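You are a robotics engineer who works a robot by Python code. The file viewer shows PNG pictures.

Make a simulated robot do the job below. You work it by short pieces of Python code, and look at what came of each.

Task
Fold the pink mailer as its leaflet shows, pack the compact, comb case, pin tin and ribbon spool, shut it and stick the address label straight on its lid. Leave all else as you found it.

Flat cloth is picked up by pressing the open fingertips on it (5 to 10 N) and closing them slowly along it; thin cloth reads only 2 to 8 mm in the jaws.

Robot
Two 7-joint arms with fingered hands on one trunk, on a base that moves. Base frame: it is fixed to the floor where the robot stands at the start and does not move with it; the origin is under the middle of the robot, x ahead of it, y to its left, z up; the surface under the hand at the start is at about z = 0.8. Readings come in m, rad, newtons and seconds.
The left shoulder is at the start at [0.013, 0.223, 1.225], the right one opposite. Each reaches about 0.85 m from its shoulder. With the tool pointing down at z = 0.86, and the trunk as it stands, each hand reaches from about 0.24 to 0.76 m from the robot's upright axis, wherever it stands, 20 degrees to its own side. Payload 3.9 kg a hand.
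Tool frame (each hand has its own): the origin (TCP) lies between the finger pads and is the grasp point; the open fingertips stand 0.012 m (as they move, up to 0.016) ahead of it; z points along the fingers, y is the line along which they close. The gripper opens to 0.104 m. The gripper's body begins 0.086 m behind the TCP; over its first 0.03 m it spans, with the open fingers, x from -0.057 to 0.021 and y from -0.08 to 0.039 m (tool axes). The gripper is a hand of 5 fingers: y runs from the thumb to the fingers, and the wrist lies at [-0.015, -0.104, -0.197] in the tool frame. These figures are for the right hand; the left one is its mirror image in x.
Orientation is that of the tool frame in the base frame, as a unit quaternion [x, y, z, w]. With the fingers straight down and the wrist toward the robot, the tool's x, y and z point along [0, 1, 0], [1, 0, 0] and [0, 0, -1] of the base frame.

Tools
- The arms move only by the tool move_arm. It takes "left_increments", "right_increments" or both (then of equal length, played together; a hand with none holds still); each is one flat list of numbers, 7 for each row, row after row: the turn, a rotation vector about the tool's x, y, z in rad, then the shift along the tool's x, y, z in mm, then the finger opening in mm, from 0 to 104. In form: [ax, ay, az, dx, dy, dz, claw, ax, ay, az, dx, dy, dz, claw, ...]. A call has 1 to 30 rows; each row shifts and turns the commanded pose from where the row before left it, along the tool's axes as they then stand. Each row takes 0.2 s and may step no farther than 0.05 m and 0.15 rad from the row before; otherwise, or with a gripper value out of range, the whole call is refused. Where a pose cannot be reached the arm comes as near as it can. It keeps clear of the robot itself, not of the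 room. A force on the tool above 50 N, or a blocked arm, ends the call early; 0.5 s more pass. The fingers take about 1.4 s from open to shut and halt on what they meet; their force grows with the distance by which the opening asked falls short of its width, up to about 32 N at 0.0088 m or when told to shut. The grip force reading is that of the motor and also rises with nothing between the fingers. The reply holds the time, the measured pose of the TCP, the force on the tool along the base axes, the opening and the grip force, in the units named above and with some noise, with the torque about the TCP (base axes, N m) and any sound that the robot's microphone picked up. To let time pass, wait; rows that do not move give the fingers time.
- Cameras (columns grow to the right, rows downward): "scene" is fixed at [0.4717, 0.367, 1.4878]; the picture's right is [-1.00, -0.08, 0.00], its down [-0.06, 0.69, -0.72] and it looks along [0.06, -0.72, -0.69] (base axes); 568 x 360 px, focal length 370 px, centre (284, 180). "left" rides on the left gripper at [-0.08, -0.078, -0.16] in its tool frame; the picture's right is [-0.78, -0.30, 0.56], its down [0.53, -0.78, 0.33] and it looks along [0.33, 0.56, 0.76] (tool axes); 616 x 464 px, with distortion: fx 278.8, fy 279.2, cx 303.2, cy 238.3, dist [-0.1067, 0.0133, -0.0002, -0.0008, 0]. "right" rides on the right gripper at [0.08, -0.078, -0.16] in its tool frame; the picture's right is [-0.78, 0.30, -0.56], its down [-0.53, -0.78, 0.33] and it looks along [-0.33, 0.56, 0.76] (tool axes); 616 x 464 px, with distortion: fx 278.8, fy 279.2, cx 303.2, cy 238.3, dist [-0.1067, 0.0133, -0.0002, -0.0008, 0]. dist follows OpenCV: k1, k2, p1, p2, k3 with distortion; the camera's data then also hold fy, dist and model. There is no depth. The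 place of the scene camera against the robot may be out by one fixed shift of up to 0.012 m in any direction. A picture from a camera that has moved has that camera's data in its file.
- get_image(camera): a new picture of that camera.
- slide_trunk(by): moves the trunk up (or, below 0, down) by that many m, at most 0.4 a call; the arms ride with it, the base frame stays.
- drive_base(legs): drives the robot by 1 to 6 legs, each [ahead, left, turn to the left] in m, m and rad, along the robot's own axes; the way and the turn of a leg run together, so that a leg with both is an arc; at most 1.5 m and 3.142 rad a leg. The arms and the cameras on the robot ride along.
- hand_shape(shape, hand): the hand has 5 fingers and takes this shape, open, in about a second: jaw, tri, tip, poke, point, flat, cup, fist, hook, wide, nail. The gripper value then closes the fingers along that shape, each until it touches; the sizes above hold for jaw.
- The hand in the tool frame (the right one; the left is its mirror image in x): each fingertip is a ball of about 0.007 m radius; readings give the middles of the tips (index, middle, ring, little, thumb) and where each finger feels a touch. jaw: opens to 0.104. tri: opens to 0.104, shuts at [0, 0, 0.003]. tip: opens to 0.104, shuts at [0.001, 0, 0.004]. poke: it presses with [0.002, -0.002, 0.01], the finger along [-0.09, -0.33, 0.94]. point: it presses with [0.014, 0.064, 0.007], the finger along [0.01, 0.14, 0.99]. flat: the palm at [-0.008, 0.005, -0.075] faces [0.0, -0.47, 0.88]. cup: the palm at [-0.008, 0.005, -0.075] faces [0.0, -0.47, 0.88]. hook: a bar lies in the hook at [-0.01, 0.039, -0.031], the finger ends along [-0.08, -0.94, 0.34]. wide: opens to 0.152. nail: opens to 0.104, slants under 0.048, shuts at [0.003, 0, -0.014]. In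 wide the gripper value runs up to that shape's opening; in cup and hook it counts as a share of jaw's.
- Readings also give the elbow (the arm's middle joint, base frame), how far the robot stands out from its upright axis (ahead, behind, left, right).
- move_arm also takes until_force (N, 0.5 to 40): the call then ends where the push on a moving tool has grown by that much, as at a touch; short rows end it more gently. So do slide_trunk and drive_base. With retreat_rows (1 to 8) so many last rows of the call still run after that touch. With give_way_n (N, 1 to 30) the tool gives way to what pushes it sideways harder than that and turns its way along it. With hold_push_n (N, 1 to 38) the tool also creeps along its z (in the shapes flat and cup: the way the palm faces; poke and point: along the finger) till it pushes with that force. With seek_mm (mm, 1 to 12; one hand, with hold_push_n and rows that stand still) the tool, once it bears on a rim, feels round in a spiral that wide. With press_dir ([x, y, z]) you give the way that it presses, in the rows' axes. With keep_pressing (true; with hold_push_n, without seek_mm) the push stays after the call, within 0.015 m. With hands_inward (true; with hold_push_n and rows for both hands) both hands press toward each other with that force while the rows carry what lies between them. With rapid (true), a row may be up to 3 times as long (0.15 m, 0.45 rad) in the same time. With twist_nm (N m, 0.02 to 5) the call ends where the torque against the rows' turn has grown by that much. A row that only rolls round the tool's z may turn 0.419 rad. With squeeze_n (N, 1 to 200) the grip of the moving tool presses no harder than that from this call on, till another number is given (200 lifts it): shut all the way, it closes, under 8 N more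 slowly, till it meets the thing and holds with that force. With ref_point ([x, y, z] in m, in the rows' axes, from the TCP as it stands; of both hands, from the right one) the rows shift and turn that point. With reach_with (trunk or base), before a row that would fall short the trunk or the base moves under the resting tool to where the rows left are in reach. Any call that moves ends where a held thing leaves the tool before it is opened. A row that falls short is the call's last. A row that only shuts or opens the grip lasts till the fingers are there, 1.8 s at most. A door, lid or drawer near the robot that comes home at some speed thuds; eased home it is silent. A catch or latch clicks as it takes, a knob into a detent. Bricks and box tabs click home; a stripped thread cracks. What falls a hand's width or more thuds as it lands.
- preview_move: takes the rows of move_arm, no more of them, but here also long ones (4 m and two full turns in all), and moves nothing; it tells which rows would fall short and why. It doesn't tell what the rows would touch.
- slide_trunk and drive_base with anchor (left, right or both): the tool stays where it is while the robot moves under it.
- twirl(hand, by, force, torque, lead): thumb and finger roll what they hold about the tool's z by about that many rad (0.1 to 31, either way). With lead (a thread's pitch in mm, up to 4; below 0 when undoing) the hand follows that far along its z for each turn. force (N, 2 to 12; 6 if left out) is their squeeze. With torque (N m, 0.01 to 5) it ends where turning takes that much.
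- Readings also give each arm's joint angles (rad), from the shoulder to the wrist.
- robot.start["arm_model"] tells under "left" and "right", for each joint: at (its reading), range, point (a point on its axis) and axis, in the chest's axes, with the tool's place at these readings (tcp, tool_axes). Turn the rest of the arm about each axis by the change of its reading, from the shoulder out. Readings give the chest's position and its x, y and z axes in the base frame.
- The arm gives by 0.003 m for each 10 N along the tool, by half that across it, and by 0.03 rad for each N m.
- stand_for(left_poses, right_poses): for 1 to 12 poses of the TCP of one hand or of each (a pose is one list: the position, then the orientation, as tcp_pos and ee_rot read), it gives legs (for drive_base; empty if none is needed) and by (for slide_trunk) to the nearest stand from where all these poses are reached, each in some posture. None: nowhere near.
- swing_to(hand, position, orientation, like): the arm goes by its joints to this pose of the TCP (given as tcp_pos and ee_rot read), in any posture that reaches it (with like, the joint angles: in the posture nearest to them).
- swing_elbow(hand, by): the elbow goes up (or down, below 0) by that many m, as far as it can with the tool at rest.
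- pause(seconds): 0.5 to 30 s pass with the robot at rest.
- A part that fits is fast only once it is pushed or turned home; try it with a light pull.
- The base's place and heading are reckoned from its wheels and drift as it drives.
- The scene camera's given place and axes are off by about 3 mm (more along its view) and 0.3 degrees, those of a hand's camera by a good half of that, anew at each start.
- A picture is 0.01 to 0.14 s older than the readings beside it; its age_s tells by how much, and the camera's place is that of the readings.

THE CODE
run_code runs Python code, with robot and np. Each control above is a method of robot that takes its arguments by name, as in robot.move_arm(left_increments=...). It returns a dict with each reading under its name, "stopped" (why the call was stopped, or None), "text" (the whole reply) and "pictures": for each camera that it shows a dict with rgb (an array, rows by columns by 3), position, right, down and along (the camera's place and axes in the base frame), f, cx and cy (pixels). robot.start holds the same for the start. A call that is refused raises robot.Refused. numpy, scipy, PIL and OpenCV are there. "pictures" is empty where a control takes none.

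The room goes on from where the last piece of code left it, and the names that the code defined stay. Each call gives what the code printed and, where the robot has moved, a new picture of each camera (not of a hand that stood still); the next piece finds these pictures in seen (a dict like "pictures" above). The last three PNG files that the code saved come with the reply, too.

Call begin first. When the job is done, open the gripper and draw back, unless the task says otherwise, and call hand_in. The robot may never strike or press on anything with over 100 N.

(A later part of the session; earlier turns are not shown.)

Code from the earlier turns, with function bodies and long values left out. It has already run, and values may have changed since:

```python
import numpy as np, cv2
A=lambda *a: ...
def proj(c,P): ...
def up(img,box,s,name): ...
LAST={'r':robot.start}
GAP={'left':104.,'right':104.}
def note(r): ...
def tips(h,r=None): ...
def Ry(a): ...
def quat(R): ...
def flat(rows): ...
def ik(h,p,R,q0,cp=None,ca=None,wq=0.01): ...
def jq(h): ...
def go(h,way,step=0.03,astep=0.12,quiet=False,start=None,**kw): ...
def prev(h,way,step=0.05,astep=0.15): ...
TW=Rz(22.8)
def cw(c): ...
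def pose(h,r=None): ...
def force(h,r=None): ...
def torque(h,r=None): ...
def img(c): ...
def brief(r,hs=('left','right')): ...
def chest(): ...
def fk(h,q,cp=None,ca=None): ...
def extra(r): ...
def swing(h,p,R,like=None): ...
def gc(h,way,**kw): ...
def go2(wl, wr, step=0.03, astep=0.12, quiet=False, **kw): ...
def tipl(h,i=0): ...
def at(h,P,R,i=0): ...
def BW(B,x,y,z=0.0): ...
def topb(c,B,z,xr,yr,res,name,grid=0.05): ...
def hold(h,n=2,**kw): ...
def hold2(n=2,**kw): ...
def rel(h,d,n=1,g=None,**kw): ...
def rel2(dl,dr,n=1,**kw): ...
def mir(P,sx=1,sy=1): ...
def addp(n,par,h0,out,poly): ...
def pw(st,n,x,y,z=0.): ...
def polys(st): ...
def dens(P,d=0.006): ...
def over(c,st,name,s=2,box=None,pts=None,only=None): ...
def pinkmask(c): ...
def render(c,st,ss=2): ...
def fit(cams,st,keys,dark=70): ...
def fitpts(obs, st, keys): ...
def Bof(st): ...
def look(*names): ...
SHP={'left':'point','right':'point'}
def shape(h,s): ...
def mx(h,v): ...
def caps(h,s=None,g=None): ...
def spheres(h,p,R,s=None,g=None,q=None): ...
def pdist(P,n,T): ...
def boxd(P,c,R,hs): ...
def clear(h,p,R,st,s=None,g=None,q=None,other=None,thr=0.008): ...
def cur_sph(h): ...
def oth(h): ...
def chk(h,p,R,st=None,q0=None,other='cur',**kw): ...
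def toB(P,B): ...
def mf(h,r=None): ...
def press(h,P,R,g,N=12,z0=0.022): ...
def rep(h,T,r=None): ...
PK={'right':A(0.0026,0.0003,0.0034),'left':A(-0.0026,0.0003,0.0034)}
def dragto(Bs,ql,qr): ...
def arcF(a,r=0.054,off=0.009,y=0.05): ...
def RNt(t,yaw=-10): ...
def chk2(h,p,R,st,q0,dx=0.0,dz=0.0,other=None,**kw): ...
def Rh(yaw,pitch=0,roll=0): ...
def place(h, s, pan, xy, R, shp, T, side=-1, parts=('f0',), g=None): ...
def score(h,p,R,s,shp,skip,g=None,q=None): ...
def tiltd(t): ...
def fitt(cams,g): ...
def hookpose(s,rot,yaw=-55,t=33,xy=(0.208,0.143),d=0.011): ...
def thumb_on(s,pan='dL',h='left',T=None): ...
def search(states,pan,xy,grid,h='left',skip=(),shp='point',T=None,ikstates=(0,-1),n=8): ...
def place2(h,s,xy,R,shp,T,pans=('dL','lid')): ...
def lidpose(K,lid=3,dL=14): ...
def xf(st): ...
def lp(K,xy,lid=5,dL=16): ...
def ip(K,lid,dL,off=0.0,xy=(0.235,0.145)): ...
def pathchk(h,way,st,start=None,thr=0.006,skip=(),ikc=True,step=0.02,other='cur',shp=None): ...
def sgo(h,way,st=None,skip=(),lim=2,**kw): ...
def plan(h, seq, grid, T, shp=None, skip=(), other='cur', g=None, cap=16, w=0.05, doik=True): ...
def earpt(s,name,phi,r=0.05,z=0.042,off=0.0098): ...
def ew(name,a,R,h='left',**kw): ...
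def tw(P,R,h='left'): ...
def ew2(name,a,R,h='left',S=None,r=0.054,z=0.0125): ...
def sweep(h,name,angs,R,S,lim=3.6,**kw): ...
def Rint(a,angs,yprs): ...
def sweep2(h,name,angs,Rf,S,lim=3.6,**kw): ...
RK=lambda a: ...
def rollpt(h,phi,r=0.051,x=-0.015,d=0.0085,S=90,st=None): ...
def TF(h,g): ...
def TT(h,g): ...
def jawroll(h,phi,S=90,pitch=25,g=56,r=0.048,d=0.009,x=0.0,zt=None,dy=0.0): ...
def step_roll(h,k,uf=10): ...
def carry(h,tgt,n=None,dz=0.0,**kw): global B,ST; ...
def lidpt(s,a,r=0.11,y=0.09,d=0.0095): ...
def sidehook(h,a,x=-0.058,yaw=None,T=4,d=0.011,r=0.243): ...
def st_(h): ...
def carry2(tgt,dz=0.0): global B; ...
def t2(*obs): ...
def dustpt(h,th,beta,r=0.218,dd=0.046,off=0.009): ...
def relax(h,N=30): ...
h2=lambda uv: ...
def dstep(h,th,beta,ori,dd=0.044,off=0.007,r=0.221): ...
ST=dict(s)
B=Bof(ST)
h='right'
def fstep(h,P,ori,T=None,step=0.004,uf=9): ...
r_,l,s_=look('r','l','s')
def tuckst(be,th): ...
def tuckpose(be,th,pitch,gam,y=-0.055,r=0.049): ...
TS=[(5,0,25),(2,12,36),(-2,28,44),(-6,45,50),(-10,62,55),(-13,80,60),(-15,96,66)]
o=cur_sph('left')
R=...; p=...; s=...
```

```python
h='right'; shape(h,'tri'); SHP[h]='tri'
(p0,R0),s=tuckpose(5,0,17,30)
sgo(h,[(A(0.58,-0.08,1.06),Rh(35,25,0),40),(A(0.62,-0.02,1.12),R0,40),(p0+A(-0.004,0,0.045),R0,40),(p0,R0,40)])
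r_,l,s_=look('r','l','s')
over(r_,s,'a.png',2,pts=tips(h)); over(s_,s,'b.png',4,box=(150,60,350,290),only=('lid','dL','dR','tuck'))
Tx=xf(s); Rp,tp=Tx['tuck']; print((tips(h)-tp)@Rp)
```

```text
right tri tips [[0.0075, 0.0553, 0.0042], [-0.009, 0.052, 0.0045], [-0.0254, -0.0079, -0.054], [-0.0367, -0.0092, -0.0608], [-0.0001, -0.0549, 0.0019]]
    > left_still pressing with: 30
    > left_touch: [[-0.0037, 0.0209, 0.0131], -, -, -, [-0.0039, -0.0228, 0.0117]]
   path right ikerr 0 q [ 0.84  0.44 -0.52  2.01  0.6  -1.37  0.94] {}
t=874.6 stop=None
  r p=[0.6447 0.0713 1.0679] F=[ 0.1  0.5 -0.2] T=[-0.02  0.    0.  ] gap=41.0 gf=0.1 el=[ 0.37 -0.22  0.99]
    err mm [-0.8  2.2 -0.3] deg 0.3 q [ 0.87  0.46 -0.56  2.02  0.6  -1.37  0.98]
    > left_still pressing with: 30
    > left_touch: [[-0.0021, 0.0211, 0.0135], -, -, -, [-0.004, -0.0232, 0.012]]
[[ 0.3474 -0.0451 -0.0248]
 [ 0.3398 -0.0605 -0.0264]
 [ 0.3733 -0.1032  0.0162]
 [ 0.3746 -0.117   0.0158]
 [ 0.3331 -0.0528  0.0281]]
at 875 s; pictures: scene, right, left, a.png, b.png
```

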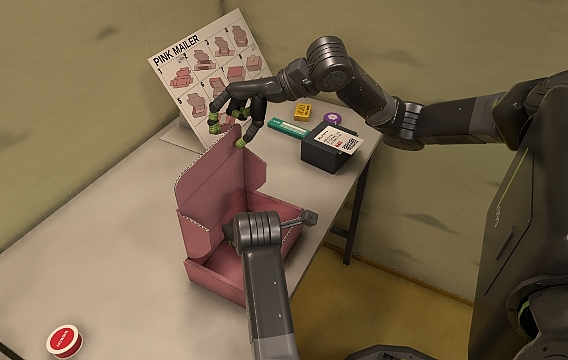

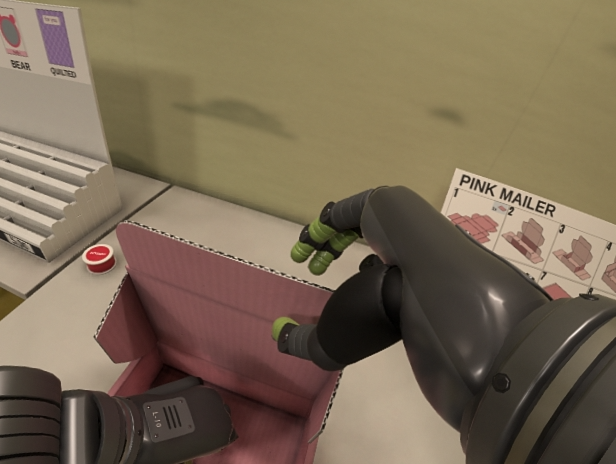

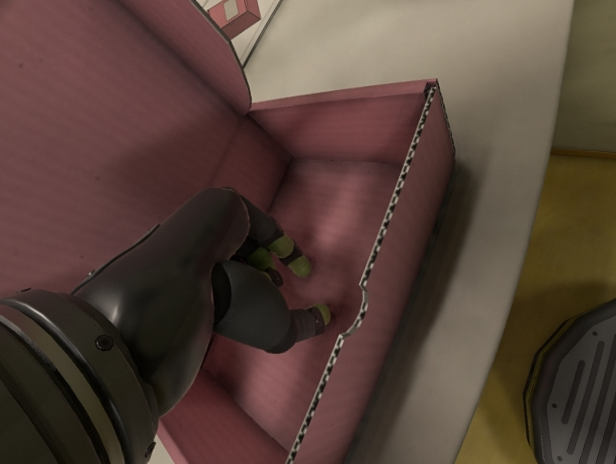

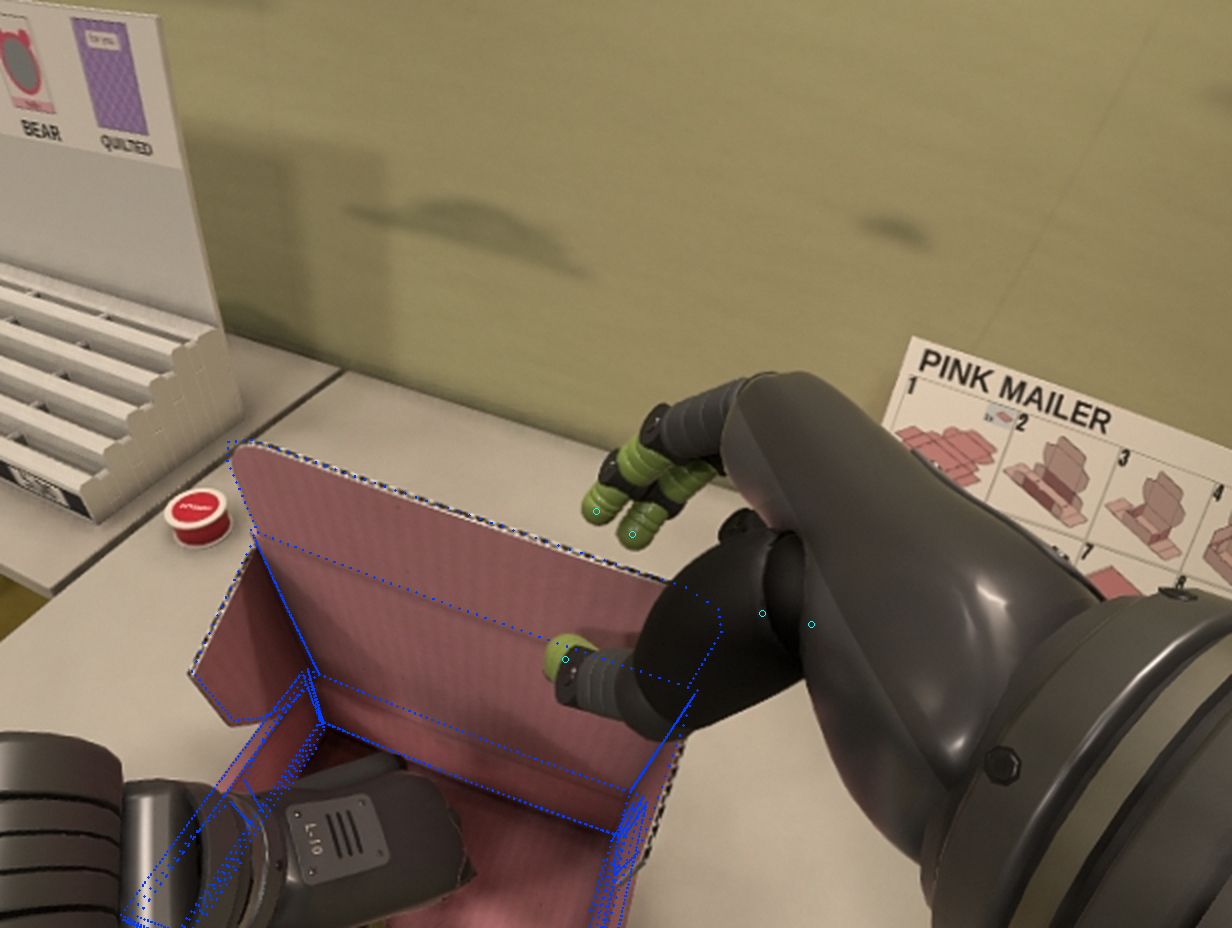

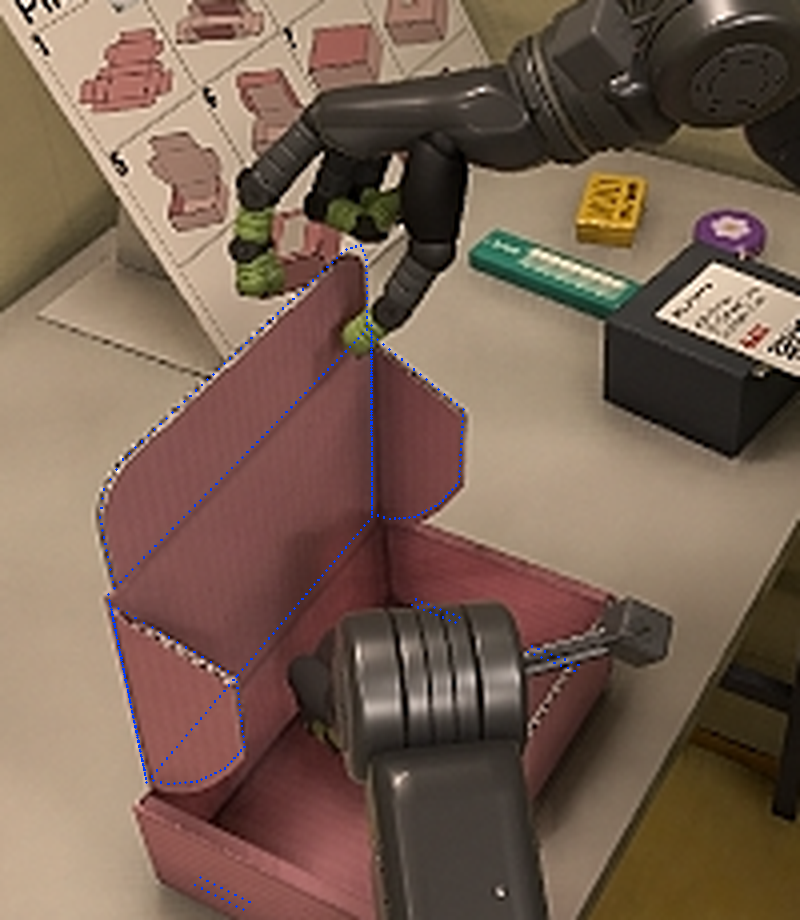

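```python
rel(h,(0,0,-0.002),3,g=14); rel(h,(0,0,0),3,g=0,squeeze_n=200); hold(h,2); st_(h)
for be,th,pt in [(6,4,28),(7,10,38),(6,20,46),(3,32,50),(0,45,52)]:
    (p,R),s=tuckpose(be,th,pt,30,r=0.047)
    go(h,[(p,R,0)],step=0.004,astep=0.06,quiet=True,until_force=14); stp=LAST['r']['stopped']; hold(h,2); print(th,stp,end=' '); st_(h)
    if stp: break
r_,l,s_=look('r','l','s')
s1=fit([r_,s_],s,['lid','tuck']); print(s1['K'],s1['lid'],s1['tuck'])
over(r_,s1,'a.png',2); over(s_,s1,'b.png',4,box=(150,60,350,290),only=('lid','dL','dR','tuck'))
```

```text
None gap 0.0/0.0 gf 32.2 mid [ 64. -62. 258.] th [ 52. -52. 260.] F [ 0.2  0.4 -0.1] [0, 1, 4] None
4 None None gap 0.0/0.0 gf 32.1 mid [ 58. -60. 258.] th [ 45. -52. 259.] F [-0.1  2.9  0.1] [0, 1, 4] None
10 None None gap 0.0/0.0 gf 32.3 mid [ 52. -61. 257.] th [ 39. -53. 255.] F [-0.1  7.2 -0.5] [0, 1, 4] None
20 None None gap 0.0/0.0 gf 31.7 mid [ 45. -65. 257.] th [ 34. -56. 253.] F [-0.   7.1 -0.1] [0, 1, 4] None
32 None None gap 0.0/0.0 gf 31.8 mid [ 48. -64. 256.] th [ 37. -55. 252.] F [-1.9  2.8  0.6] [0, 1, 4] None
45 None None gap 0.0/0.0 gf 32.4 mid [ 49. -63. 254.] th [ 39. -54. 250.] F [-2.2  3.4  9.1] [0, 1, 4] None
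87.0 6.5381 28.7497
at 889 s; pictures: scene, right, left, a.png, b.png
```

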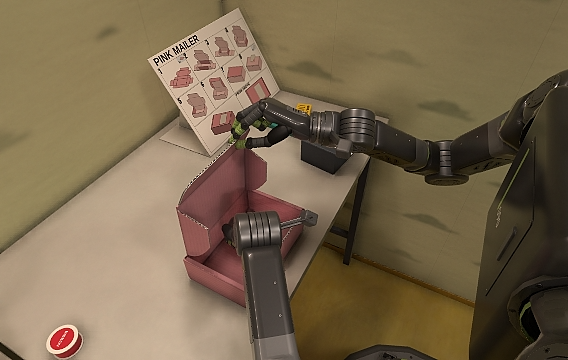

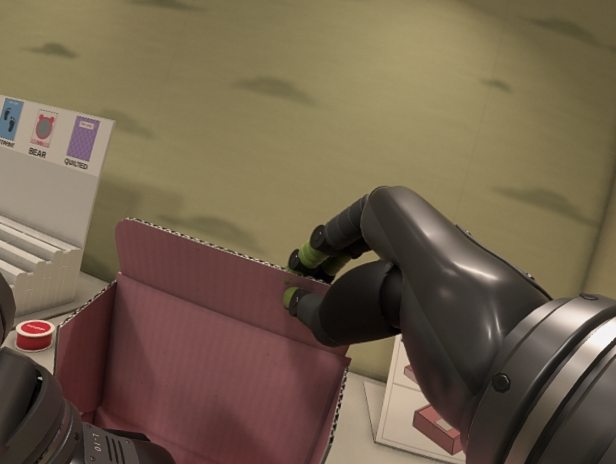

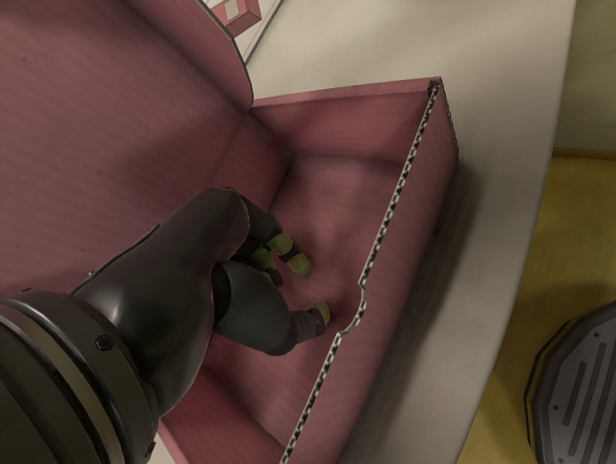

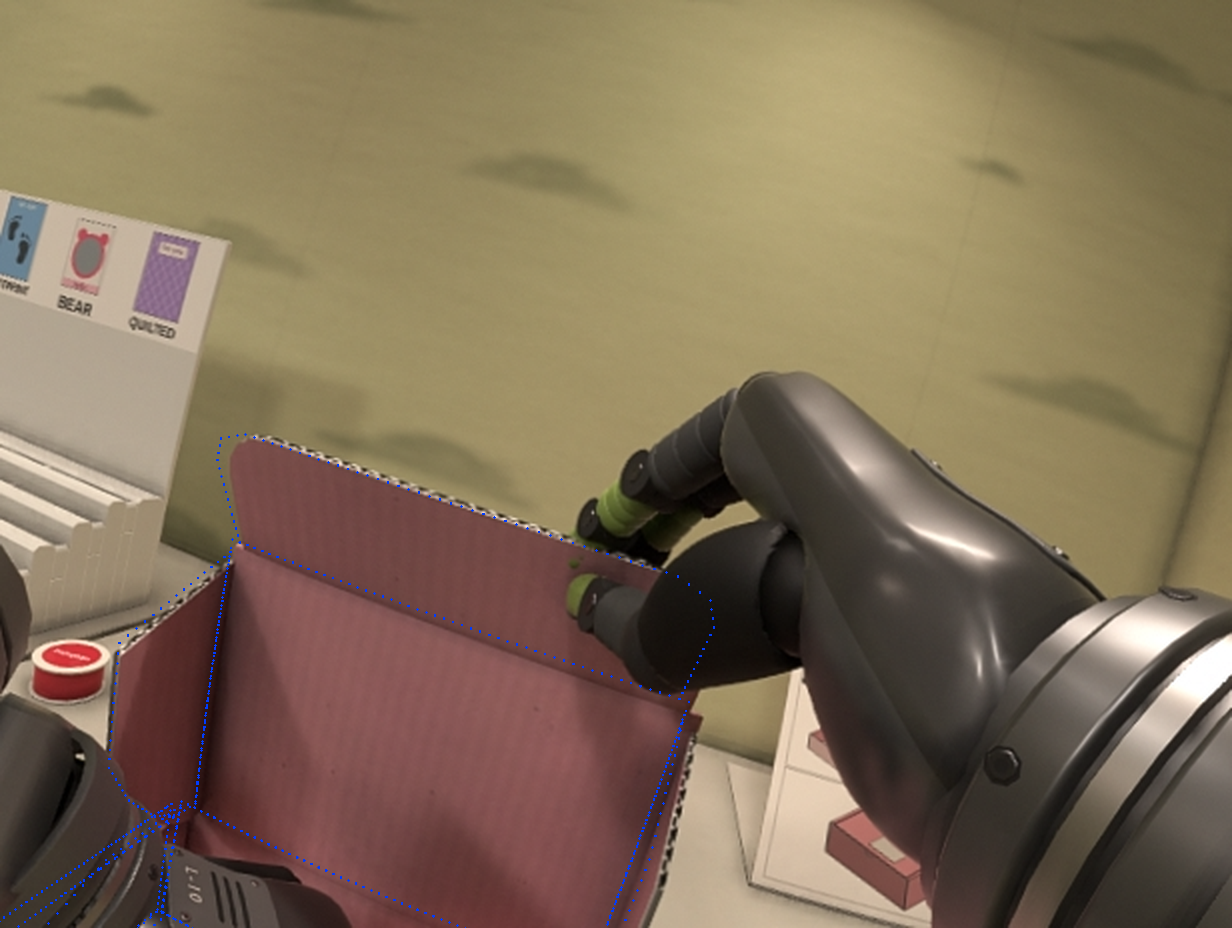

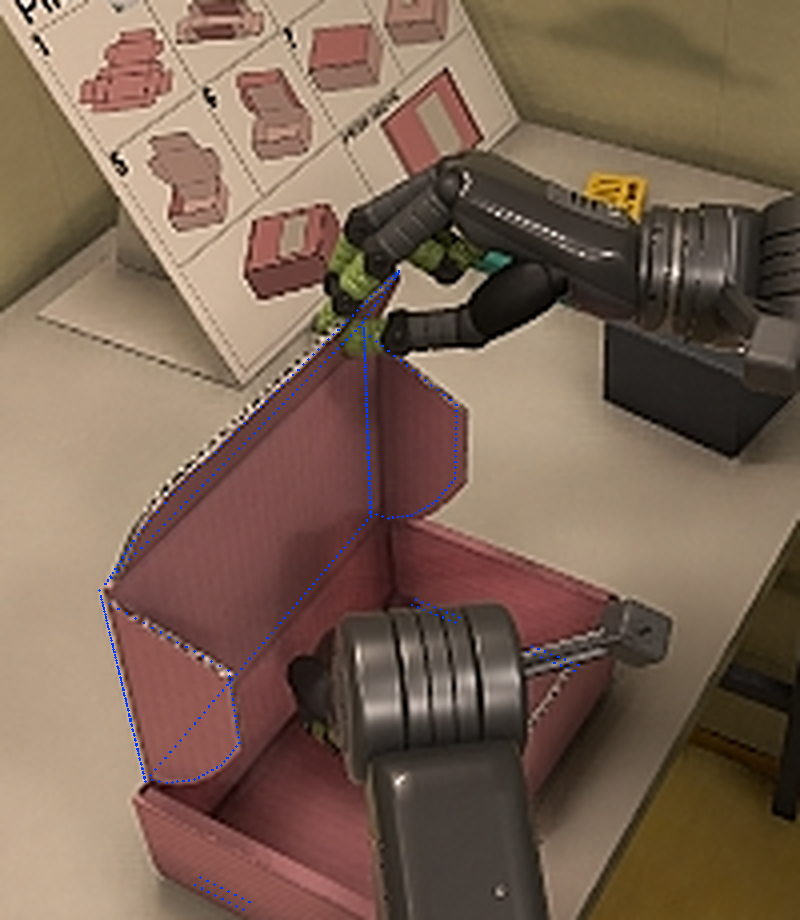

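```python
s2=fit([r_,l,s_],s1,['x','y','yaw','lid','tuck']); print({k:s2[k] for k in ('x','y','yaw','lid','tuck')})
ST.update(x=s2['x'],y=s2['y'],yaw=s2['yaw']); B=Bof(ST)
def tstep(be,th,pt,r=0.046):
    (p,R),s=tuckpose(be,th,pt,30,r=r); pc=pose(h)[0]; F=mf(h)
    p[1]=pc[1]+F[1]*0.0002
    c={k:v for k,v in clear(h,p,R,s,g=2,other=cur_sph('left'),thr=0.004).items() if 'tuck' not in k}
    go(h,[(p,R,0)],step=0.004,astep=0.06,quiet=True,until_force=14); stp=LAST['r']['stopped']; hold(h,2); print(th,stp,c,end=' '); st_(h); return s
for be,th,pt in [(-3,55,54),(-7,66,56),(-11,78,58)]:
    s=tstep(be,th,pt)
r_,l,s_=look('r','l','s')
s1=fit([r_,s_],s,['lid','tuck']); print(s1['K'],s1['lid'],s1['tuck'])
over(r_,s1,'a.png',2); over(s_,s1,'b.png',4,box=(150,60,350,290),only=('lid','dL','dR','tuck'))
```

```text
{'x': 0.5876, 'y': 0.1224, 'yaw': -0.8429, 'lid': 7.8835, 'tuck': 26.8755}
55 None {} None gap 0.0/0.0 gf 31.7 mid [ 56. -60. 244.] th [ 47. -53. 239.] F [-2.   2.1  9.1] [0, 1, 4] None
66 None {} None gap 0.0/0.0 gf 32.4 mid [ 64. -60. 239.] th [ 54. -53. 232.] F [-1.4  1.6  7.4] [0, 1, 4] None
78 None {} None gap 0.0/0.0 gf 32.0 mid [ 69. -60. 232.] th [ 59. -53. 224.] F [-1.3  0.5  6.4] [0, 1, 4] None
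85.35 -6.0206 79.3736
at 895 s; pictures: scene, right, a.png, b.png
```

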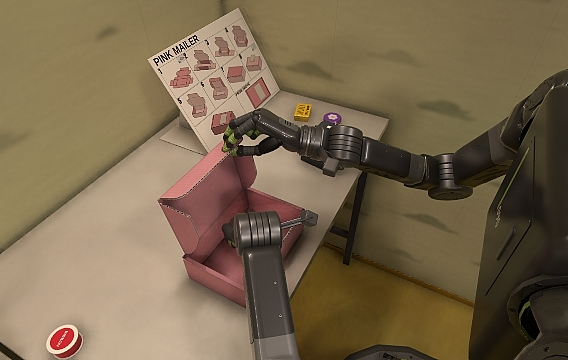

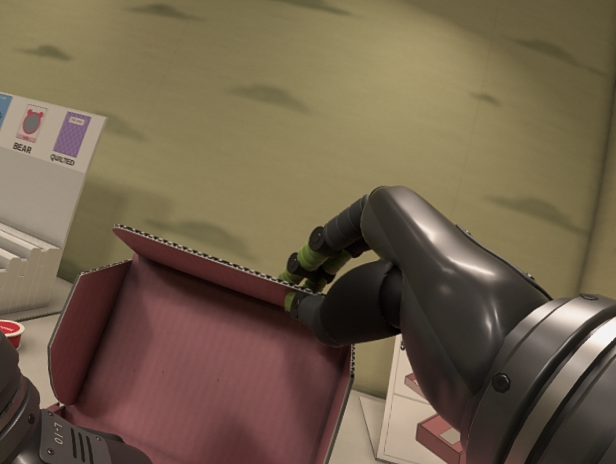

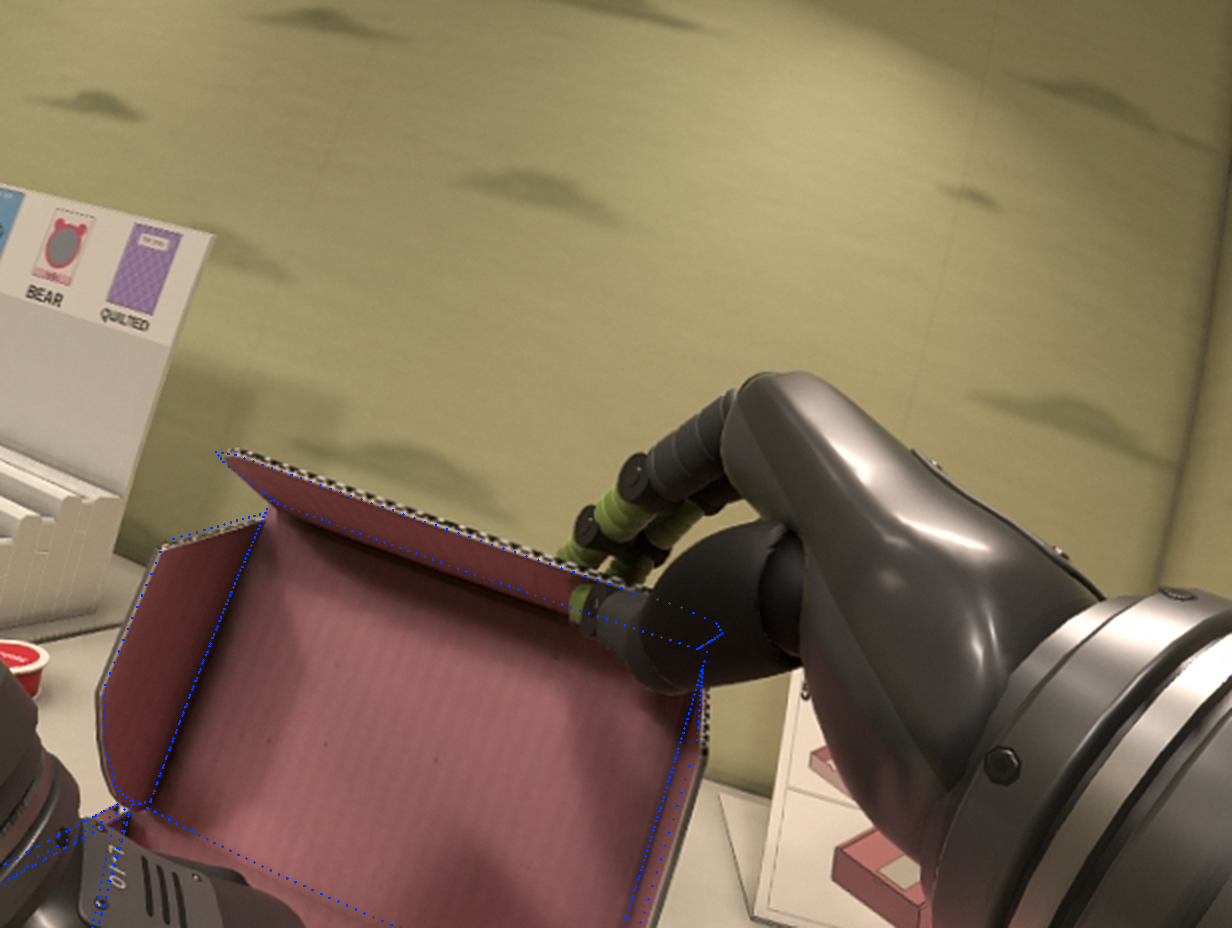

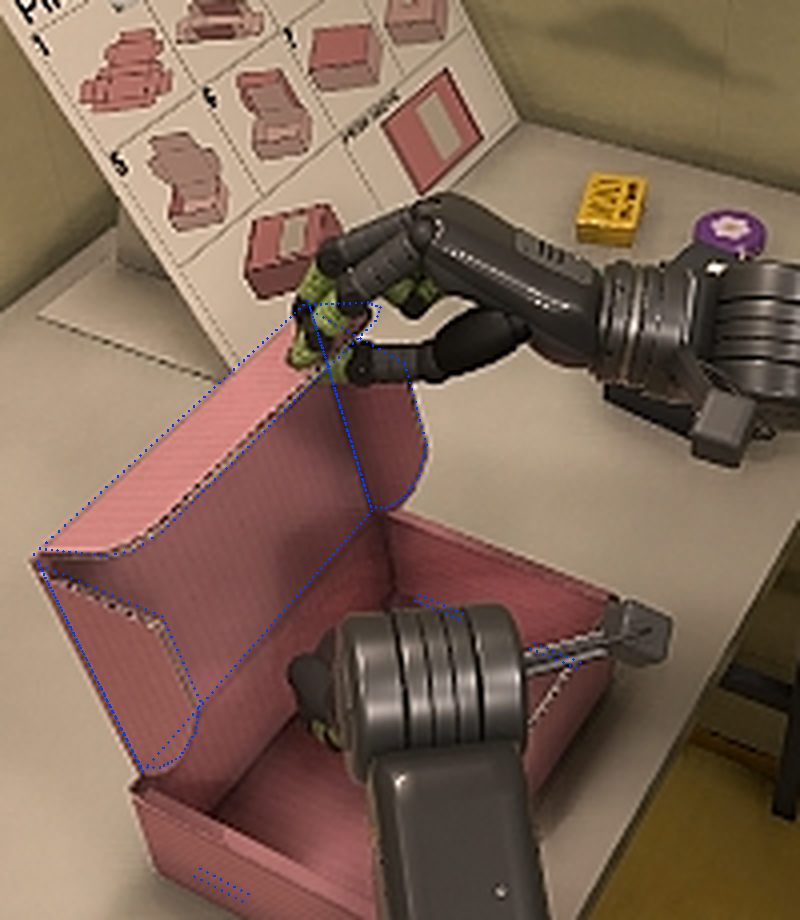

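```python
for be,th,pt in [(-15,88,60),(-19,97,60)]:
    s=tstep(be,th,pt,r=0.045)
r_,s_=look('r','s'); s1=fit([r_,s_],s,['lid','tuck']); print(s1['K'],s1['lid'],s1['tuck']); over(s_,s1,'a.png',4,box=(130,60,330,290),only=('lid','dL','dR','tuck'))
for be,th,pt in [(-25,88,54),(-33,82,47),(-41,80,40),(-48,80,34)]:
    s=tstep(be,th,pt,r=0.045)
r_,s_=look('r','s'); s1=fit([r_,s_],s,['lid','tuck']); print(s1['K'],s1['lid'],s1['tuck']); over(s_,s1,'b.png',4,box=(110,60,330,290),only=('lid','dL','dR','tuck'))
```

```text
88 None {} None gap 0.0/0.0 gf 31.6 mid [ 81. -60. 228.] th [ 70. -54. 218.] F [-0.6  0.4  7.4] [0, 1, 4] None
97 None {} None gap 0.0/0.0 gf 31.3 mid [ 89. -59. 219.] th [ 79. -53. 209.] F [0.8 1.3 9.1] [0, 1, 4] None
85.0 -14.2272 98.2249
88 None {} None gap 0.0/0.0 gf 31.5 mid [108. -58. 219.] th [ 99. -53. 212.] F [-0.7 -1.   4. ] [0, 1, 4] None
82 None {} None gap 0.0/0.0 gf 32.1 mid [134. -59. 217.] th [122. -51. 212.] F [-0.9 -1.8  2.8] [0, 1, 4] None
80 None {} None gap 0.0/0.0 gf 32.0 mid [153. -60. 213.] th [141. -52. 210.] F [-0.3 -2.4  2.6] [0, 1, 4] None
80 None {} None gap 0.0/0.0 gf 31.9 mid [171. -60. 203.] th [159. -51. 202.] F [-0.6 -4.1  1.7] [0, 1, 4] None
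85.0 -42.2657 81.9009
at 908 s; pictures: scene, right, a.png, b.png
```

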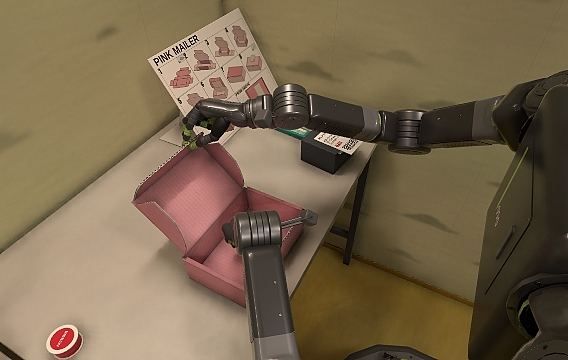

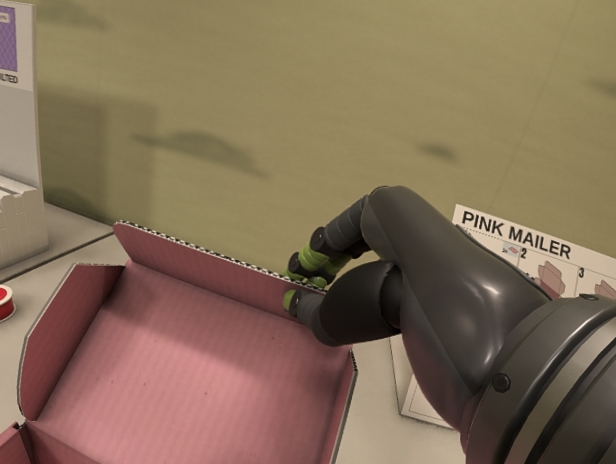

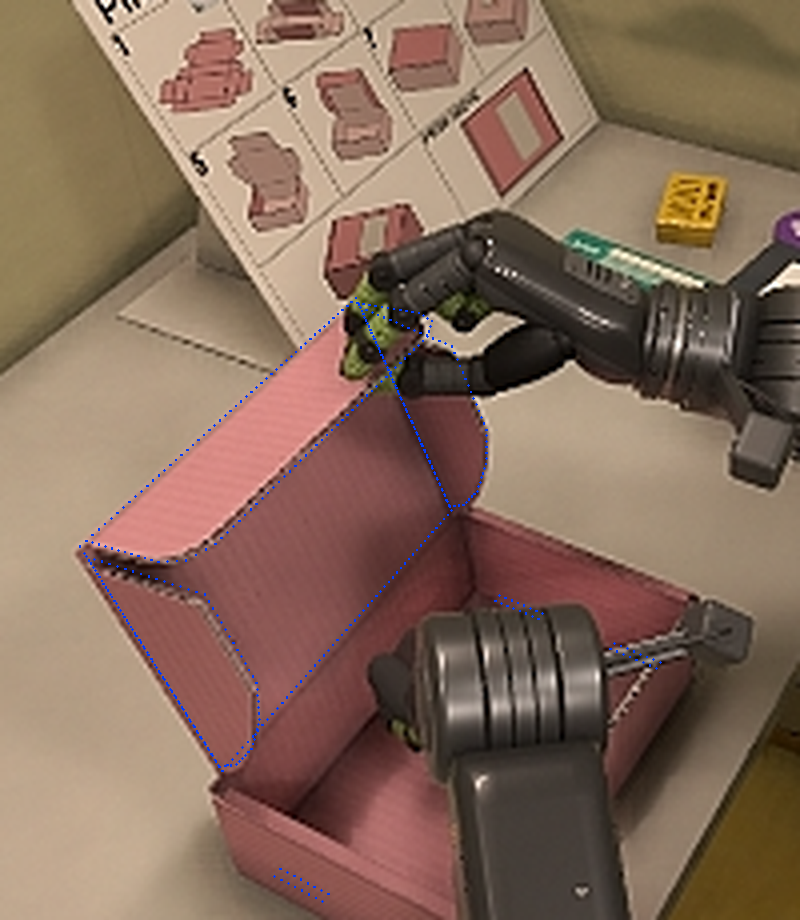

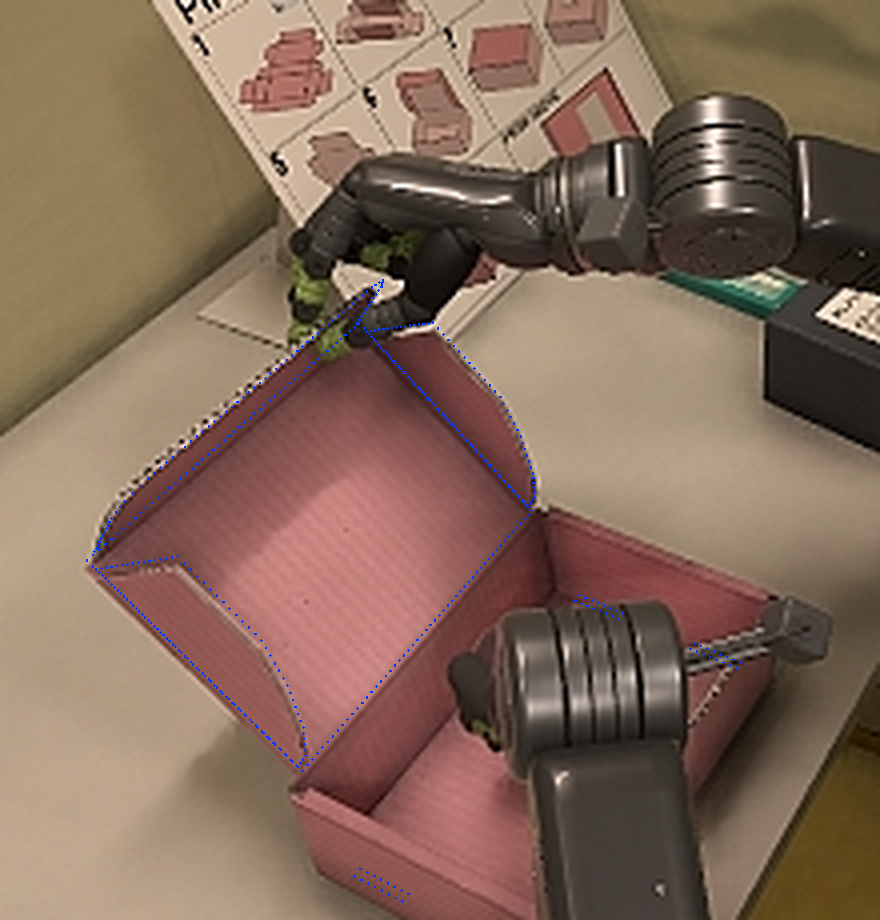

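```python
for be,th,pt in [(-38,76,38),(-28,72,42),(-20,69,46)]:
    s=tstep(be,th,pt,r=0.045)
rel(h,(0,0,0),3,g=14); rel(h,(0,0,0),3,g=40); st_(h)
p,R=pose(h); go(h,[(p-R[:,2]*0.045,R,40),(A(0.58,-0.06,1.06),Rh(35,25,0),40)],step=0.012,quiet=True)
r_,l,s_=look('r','l','s'); s1=fit([r_,s_,l],s,['x','y','yaw','lid','tuck']); print({k:s1[k] for k in ('x','y','yaw','K','lid','tuck')})
over(r_,s1,'a.png',2); over(s_,s1,'b.png',4,box=(110,60,330,320)); over(l,s1,'c.png',2)
```

```text
76 None {} None gap 0.0/0.0 gf 31.8 mid [148. -61. 216.] th [135. -53. 214.] F [ 0.6 -1.5  2.4] [0, 1, 4] None
72 None {} None gap 0.0/0.0 gf 32.2 mid [127. -61. 230.] th [114. -53. 227.] F [0.3 1.5 1.5] [0, 1, 4] None
69 None {} None gap 0.0/0.0 gf 31.8 mid [102. -61. 234.] th [ 90. -53. 229.] F [ 0.6 -0.4  2.5] [0, 1, 4] None
None gap 40.0/39.1 gf 0.0 mid [118. -56. 251.] th [ 76. -50. 215.] F [-0.1  0.2  0.2] [] None
{'x': 0.5867, 'y': 0.1233, 'yaw': -0.2164, 'K': 85.0, 'lid': -19.6834, 'tuck': 69.9874}
at 924 s; pictures: scene, right, a.png, b.png, c.png
```

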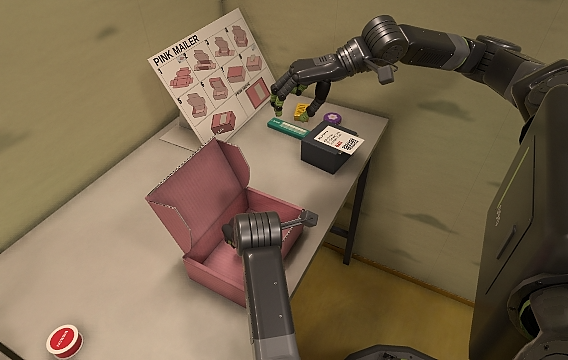

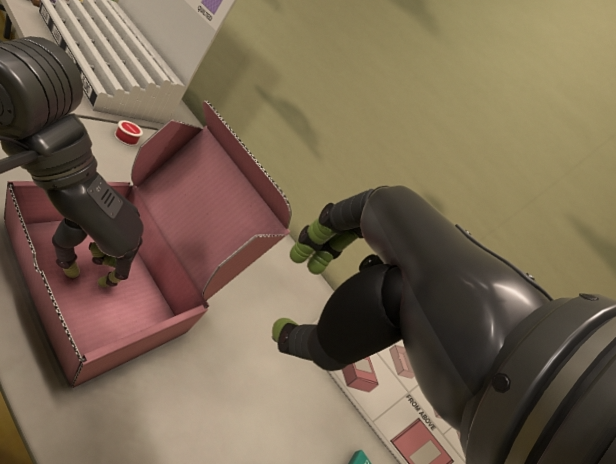

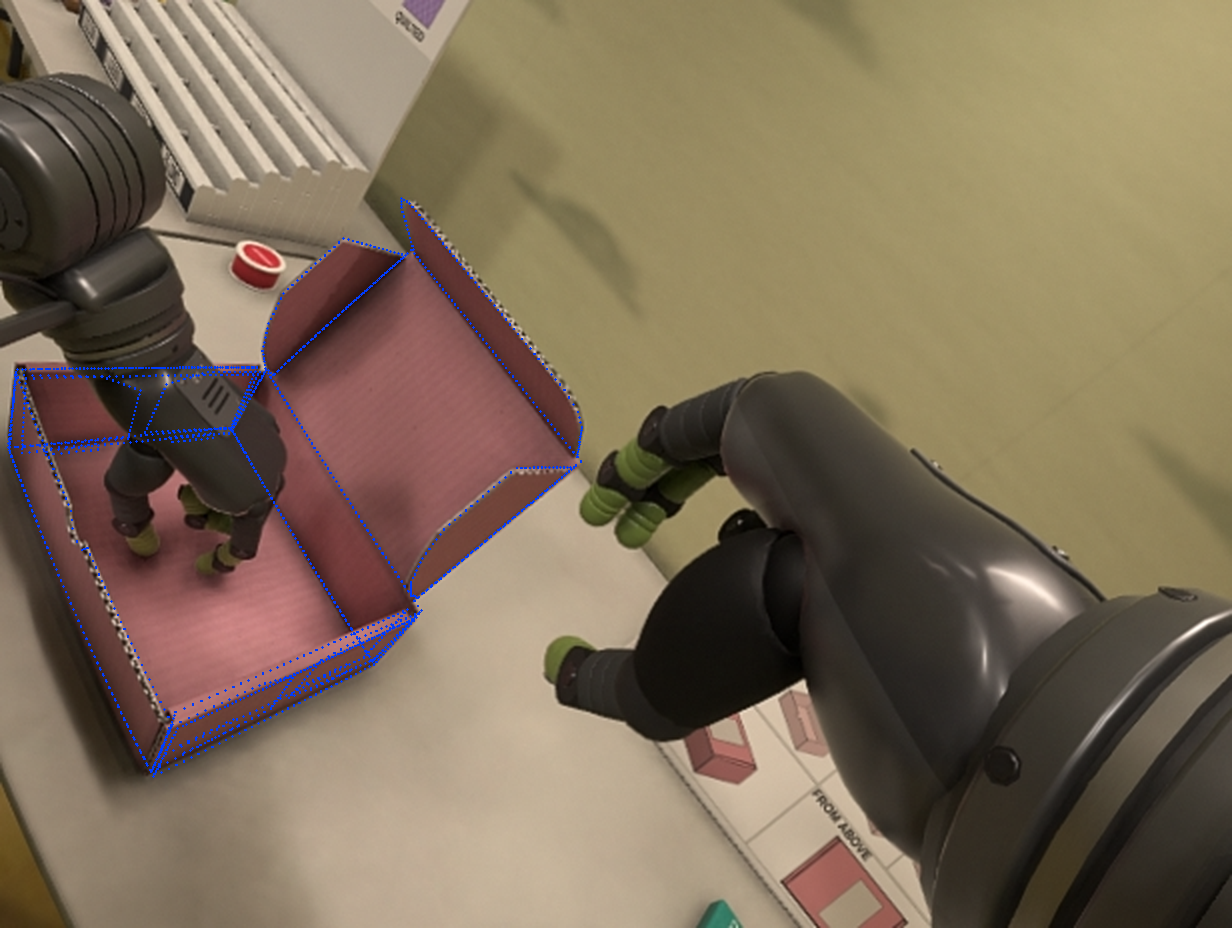

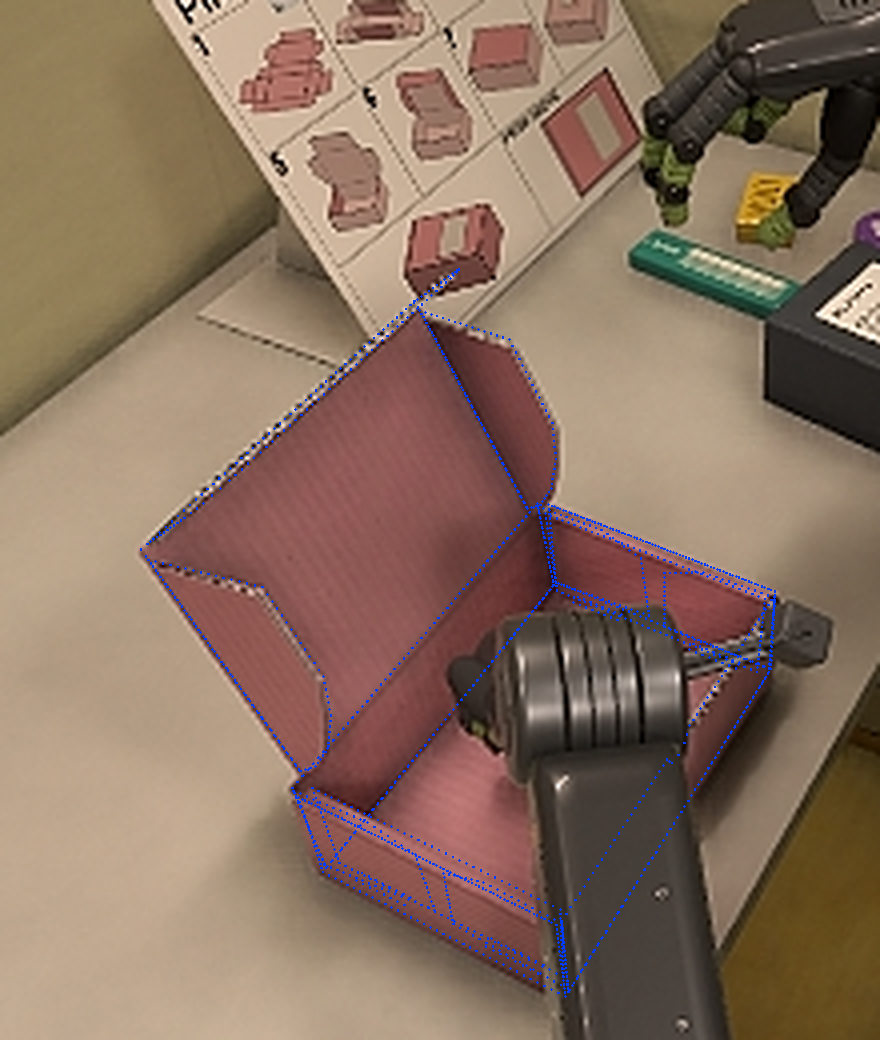

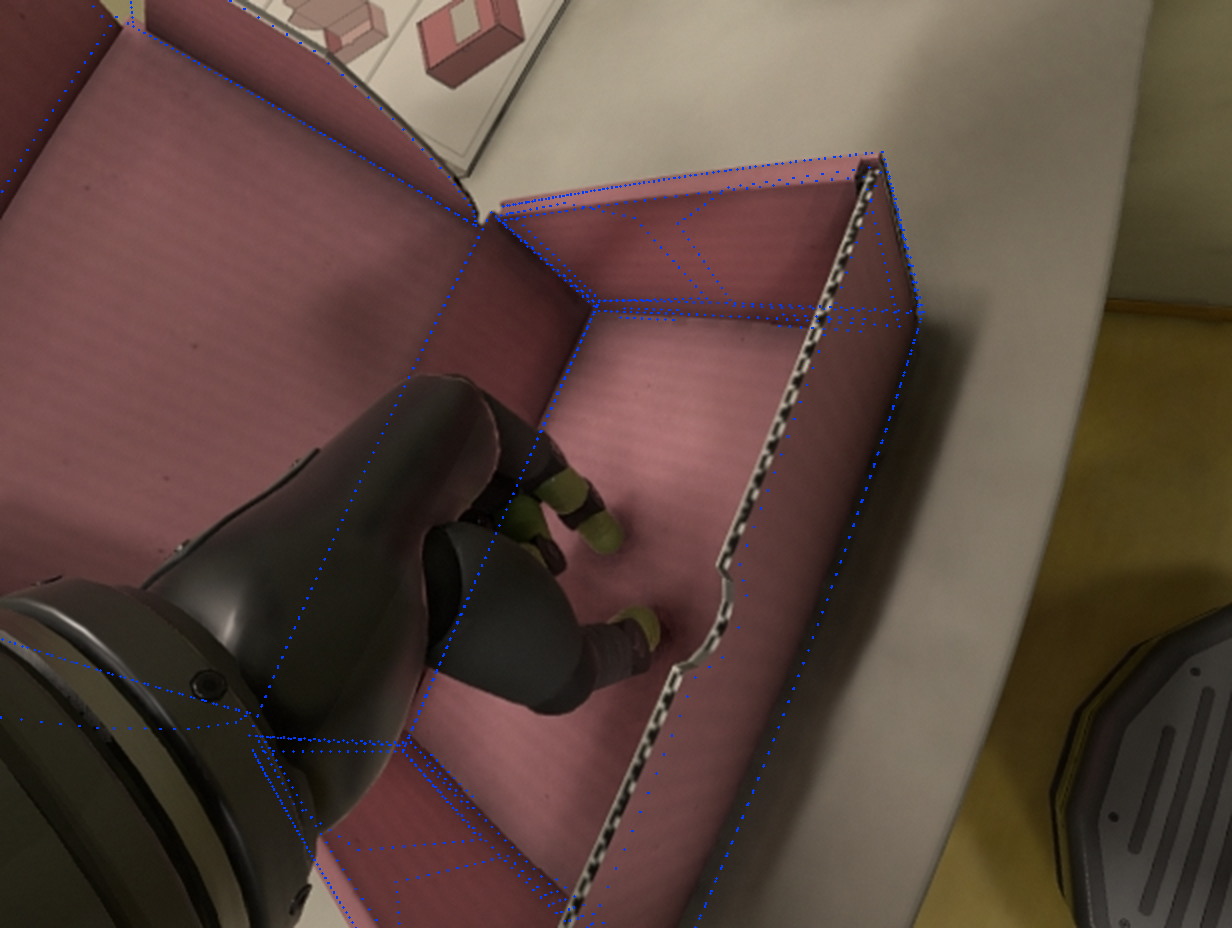

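```python
ST=dict(s1); B=Bof(ST)
p,R=pose('left')
go('left',[(p+A(0,0,0.012),R,24)],step=0.004,quiet=True)
sgo('left',[(p+A(-0.01,0.005,0.10),R,24),(A(0.50,0.28,0.96),Rh(-45,5),24),(A(0.50,0.42,0.98),Rh(-30,5),24)],quiet=True)
print(TW@A(LAST['r']['robot x, y, heading'][0],LAST['r']['robot x, y, heading'][1],0),np.degrees(LAST['r']['robot x, y, heading'][2])+22.8,chest()[0],LAST['r']['stands out'])
c0,C0=chest()
def tryik(h,p,R,d,q0=None):
    q,e,ea=ik(h,A(p),R,jq(h) if q0 is None else q0,cp=c0+A(d[0],d[1],0),ca=C0); print('  ',A(p).round(3),'%.1fmm %.1fdeg'%(e*1000,np.degrees(ea)),q.round(2),'el',fk(h,q,cp=c0+A(d[0],d[1],0),ca=C0)[2][3].round(2)); return q
for d in ((0.07,-0.10),(0.09,-0.06)):
    print(d)
    tryik('right',(0.71,-0.3225,0.812),Rh(83.7,-8),d); tryik('right',(0.713,-0.4235,0.813),Rh(15.6,0),d); tryik('right',(0.615,-0.436,0.812),Rh(-10,0),d)
    tryik('right',(0.62,0.123,0.815),Rh(0,12),d); tryik('right',(0.57,0.123,0.815),Rh(90,0),d); tryik('right',(0.57,0.18,0.815),Rh(10,0),d)
    tryik('left',(0.777,0.462,0.818),Rh(15,0),d); tryik('left',(0.57,0.067,0.82),Rh(-10,0),d)
```

```text
path left ikerr 0 q [ 0.25  0.99  0.05  2.25  1.19 -1.41  0.09] {}
[0.1143 0.1314 0.    ] 0.5119417694109778 [0.0906 0.132  1.1823] [0.515, 0.369, 0.586, 0.599]
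(0.07, -0.1)
   [ 0.71  -0.322  0.812] 0.0mm 0.0deg [ 0.96  0.74 -0.8   0.95  1.53 -1.46 -1.45] el [ 0.41 -0.4   1.04]
   [ 0.713 -0.424  0.813] 0.0mm 0.0deg [ 0.7   1.09 -0.79  1.29  1.39 -0.79 -0.27] el [ 0.32 -0.47  1.06]
   [ 0.615 -0.436  0.812] 0.0mm 0.0deg [ 0.5   1.43 -0.92  1.77  0.82 -0.65  0.86] el [ 0.24 -0.51  1.13]
   [0.62  0.123 0.815] 0.0mm 0.0deg [ 0.72  0.05 -1.28  1.69 -0.15 -1.6   1.29] el [ 0.41 -0.18  0.93]
   [0.57  0.123 0.815] 0.0mm 0.0deg [ 0.96  0.28 -1.27  1.6   1.21 -1.06 -0.42] el [ 0.46 -0.26  1.  ]
   [0.57  0.18  0.815] 0.0mm 0.0deg [ 0.8  -0.06 -1.33  1.63  0.14 -1.62  1.22] el [ 0.43 -0.15  0.95]
   [0.777 0.462 0.818] 0.0mm 0.0deg [ 0.67  0.62 -0.3   1.23  0.49 -1.14  0.31] el [0.37 0.44 0.97]
   [0.57  0.067 0.82 ] 0.0mm 0.0deg [ 0.32  0.2  -0.77  2.08 -0.02 -1.61  0.62] el [0.3  0.31 0.87]
(0.09, -0.06)
   [ 0.71  -0.322  0.812] 0.0mm 0.0deg [ 0.92  0.82 -0.76  0.96  1.56 -1.49 -1.52] el [ 0.42 -0.38  1.05]
   [ 0.713 -0.424  0.813] 0.0mm 0.0deg [ 0.63  1.14 -0.71  1.25  1.51 -0.79 -0.42] el [ 0.32 -0.44  1.07]
   [ 0.615 -0.436  0.812] 0.0mm 0.0deg [ 0.53  1.53 -1.02  1.73  0.93 -0.51  0.79] el [ 0.25 -0.47  1.16]
   [0.62  0.123 0.815] 0.0mm 0.0deg [ 0.64  0.16 -1.25  1.85 -0.18 -1.63  1.25] el [ 0.41 -0.18  0.92]
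   [0.57  0.123 0.815] 0.0mm 0.0deg [ 0.93  0.41 -1.27  1.75  1.21 -1.06 -0.4 ] el [ 0.47 -0.26  0.99]
   [0.57  0.18  0.815] 0.0mm 0.0deg [ 0.74  0.06 -1.32  1.81  0.11 -1.68  1.21] el [ 0.44 -0.14  0.94]
   [0.777 0.462 0.818] 0.0mm 0.0deg [ 0.59  0.6  -0.3   1.4   0.43 -1.22  0.42] el [0.38 0.48 0.96]
   [0.57  0.067 0.82 ] 0.0mm 0.0deg [ 0.32  0.11 -0.86  2.06 -0.12 -1.66  0.68] el [0.32 0.32 0.87]
at 929 s; pictures: scene, left
```

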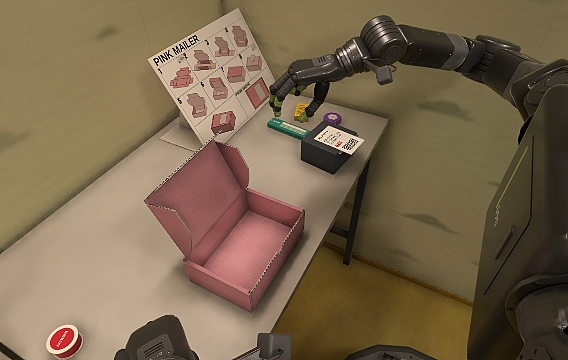

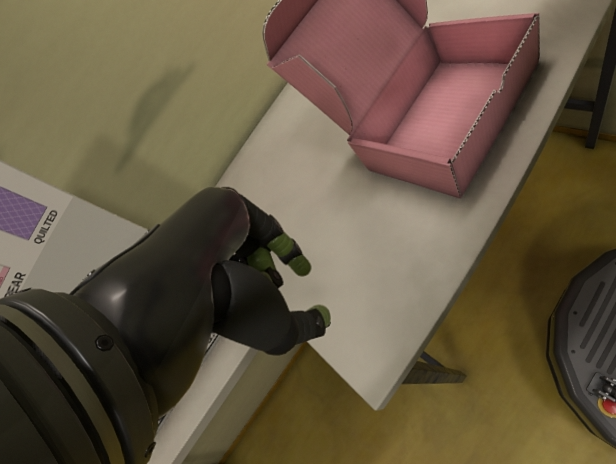

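```python
sgo('right',[(A(0.56,-0.12,1.0),Rh(45,10),40)],quiet=True)
r=note(robot.drive_base(legs=[[0.11,-0.04,0.0]])); brief(r); extra(r)
print(TW@A(r['robot x, y, heading'][0],r['robot x, y, heading'][1],0),np.degrees(r['robot x, y, heading'][2])+22.8,chest()[0])
r_,l,s_=look('r','l','s'); s1=fit([r_,l],ST,['x','y','yaw']); print({k:s1[k] for k in ('x','y','yaw','K','lid','tuck')})
over(r_,s1,'a.png',2); over(l,s1,'c.png',2)
```

```text
path right ikerr 0 q [ 0.88  1.27 -0.75  2.02  1.55 -0.95 -0.14] {}
t=933.0 stop=None
  l p=[0.6075 0.3829 0.9712] F=[ 0.2  0.6 -0.3] T=[ 0.03  0.   -0.01] gap=25.5 gf=0.1 el=[0.28 0.6  1.02]
  r p=[ 0.6709 -0.1576  1.0008] F=[ 0.1 -0.2 -1. ] T=[ 0.01  0.04 -0.03] gap=39.2 gf=0.1 el=[ 0.34 -0.44  1.12]
[0.2219 0.0957 0.    ] 0.4546459898978945 [0.2002 0.093  1.1819]
{'x': 0.5847, 'y': 0.128, 'yaw': -0.2106, 'K': 85.0, 'lid': -19.6834, 'tuck': 69.9874}
at 933 s; pictures: scene, right, left, a.png, c.png
```

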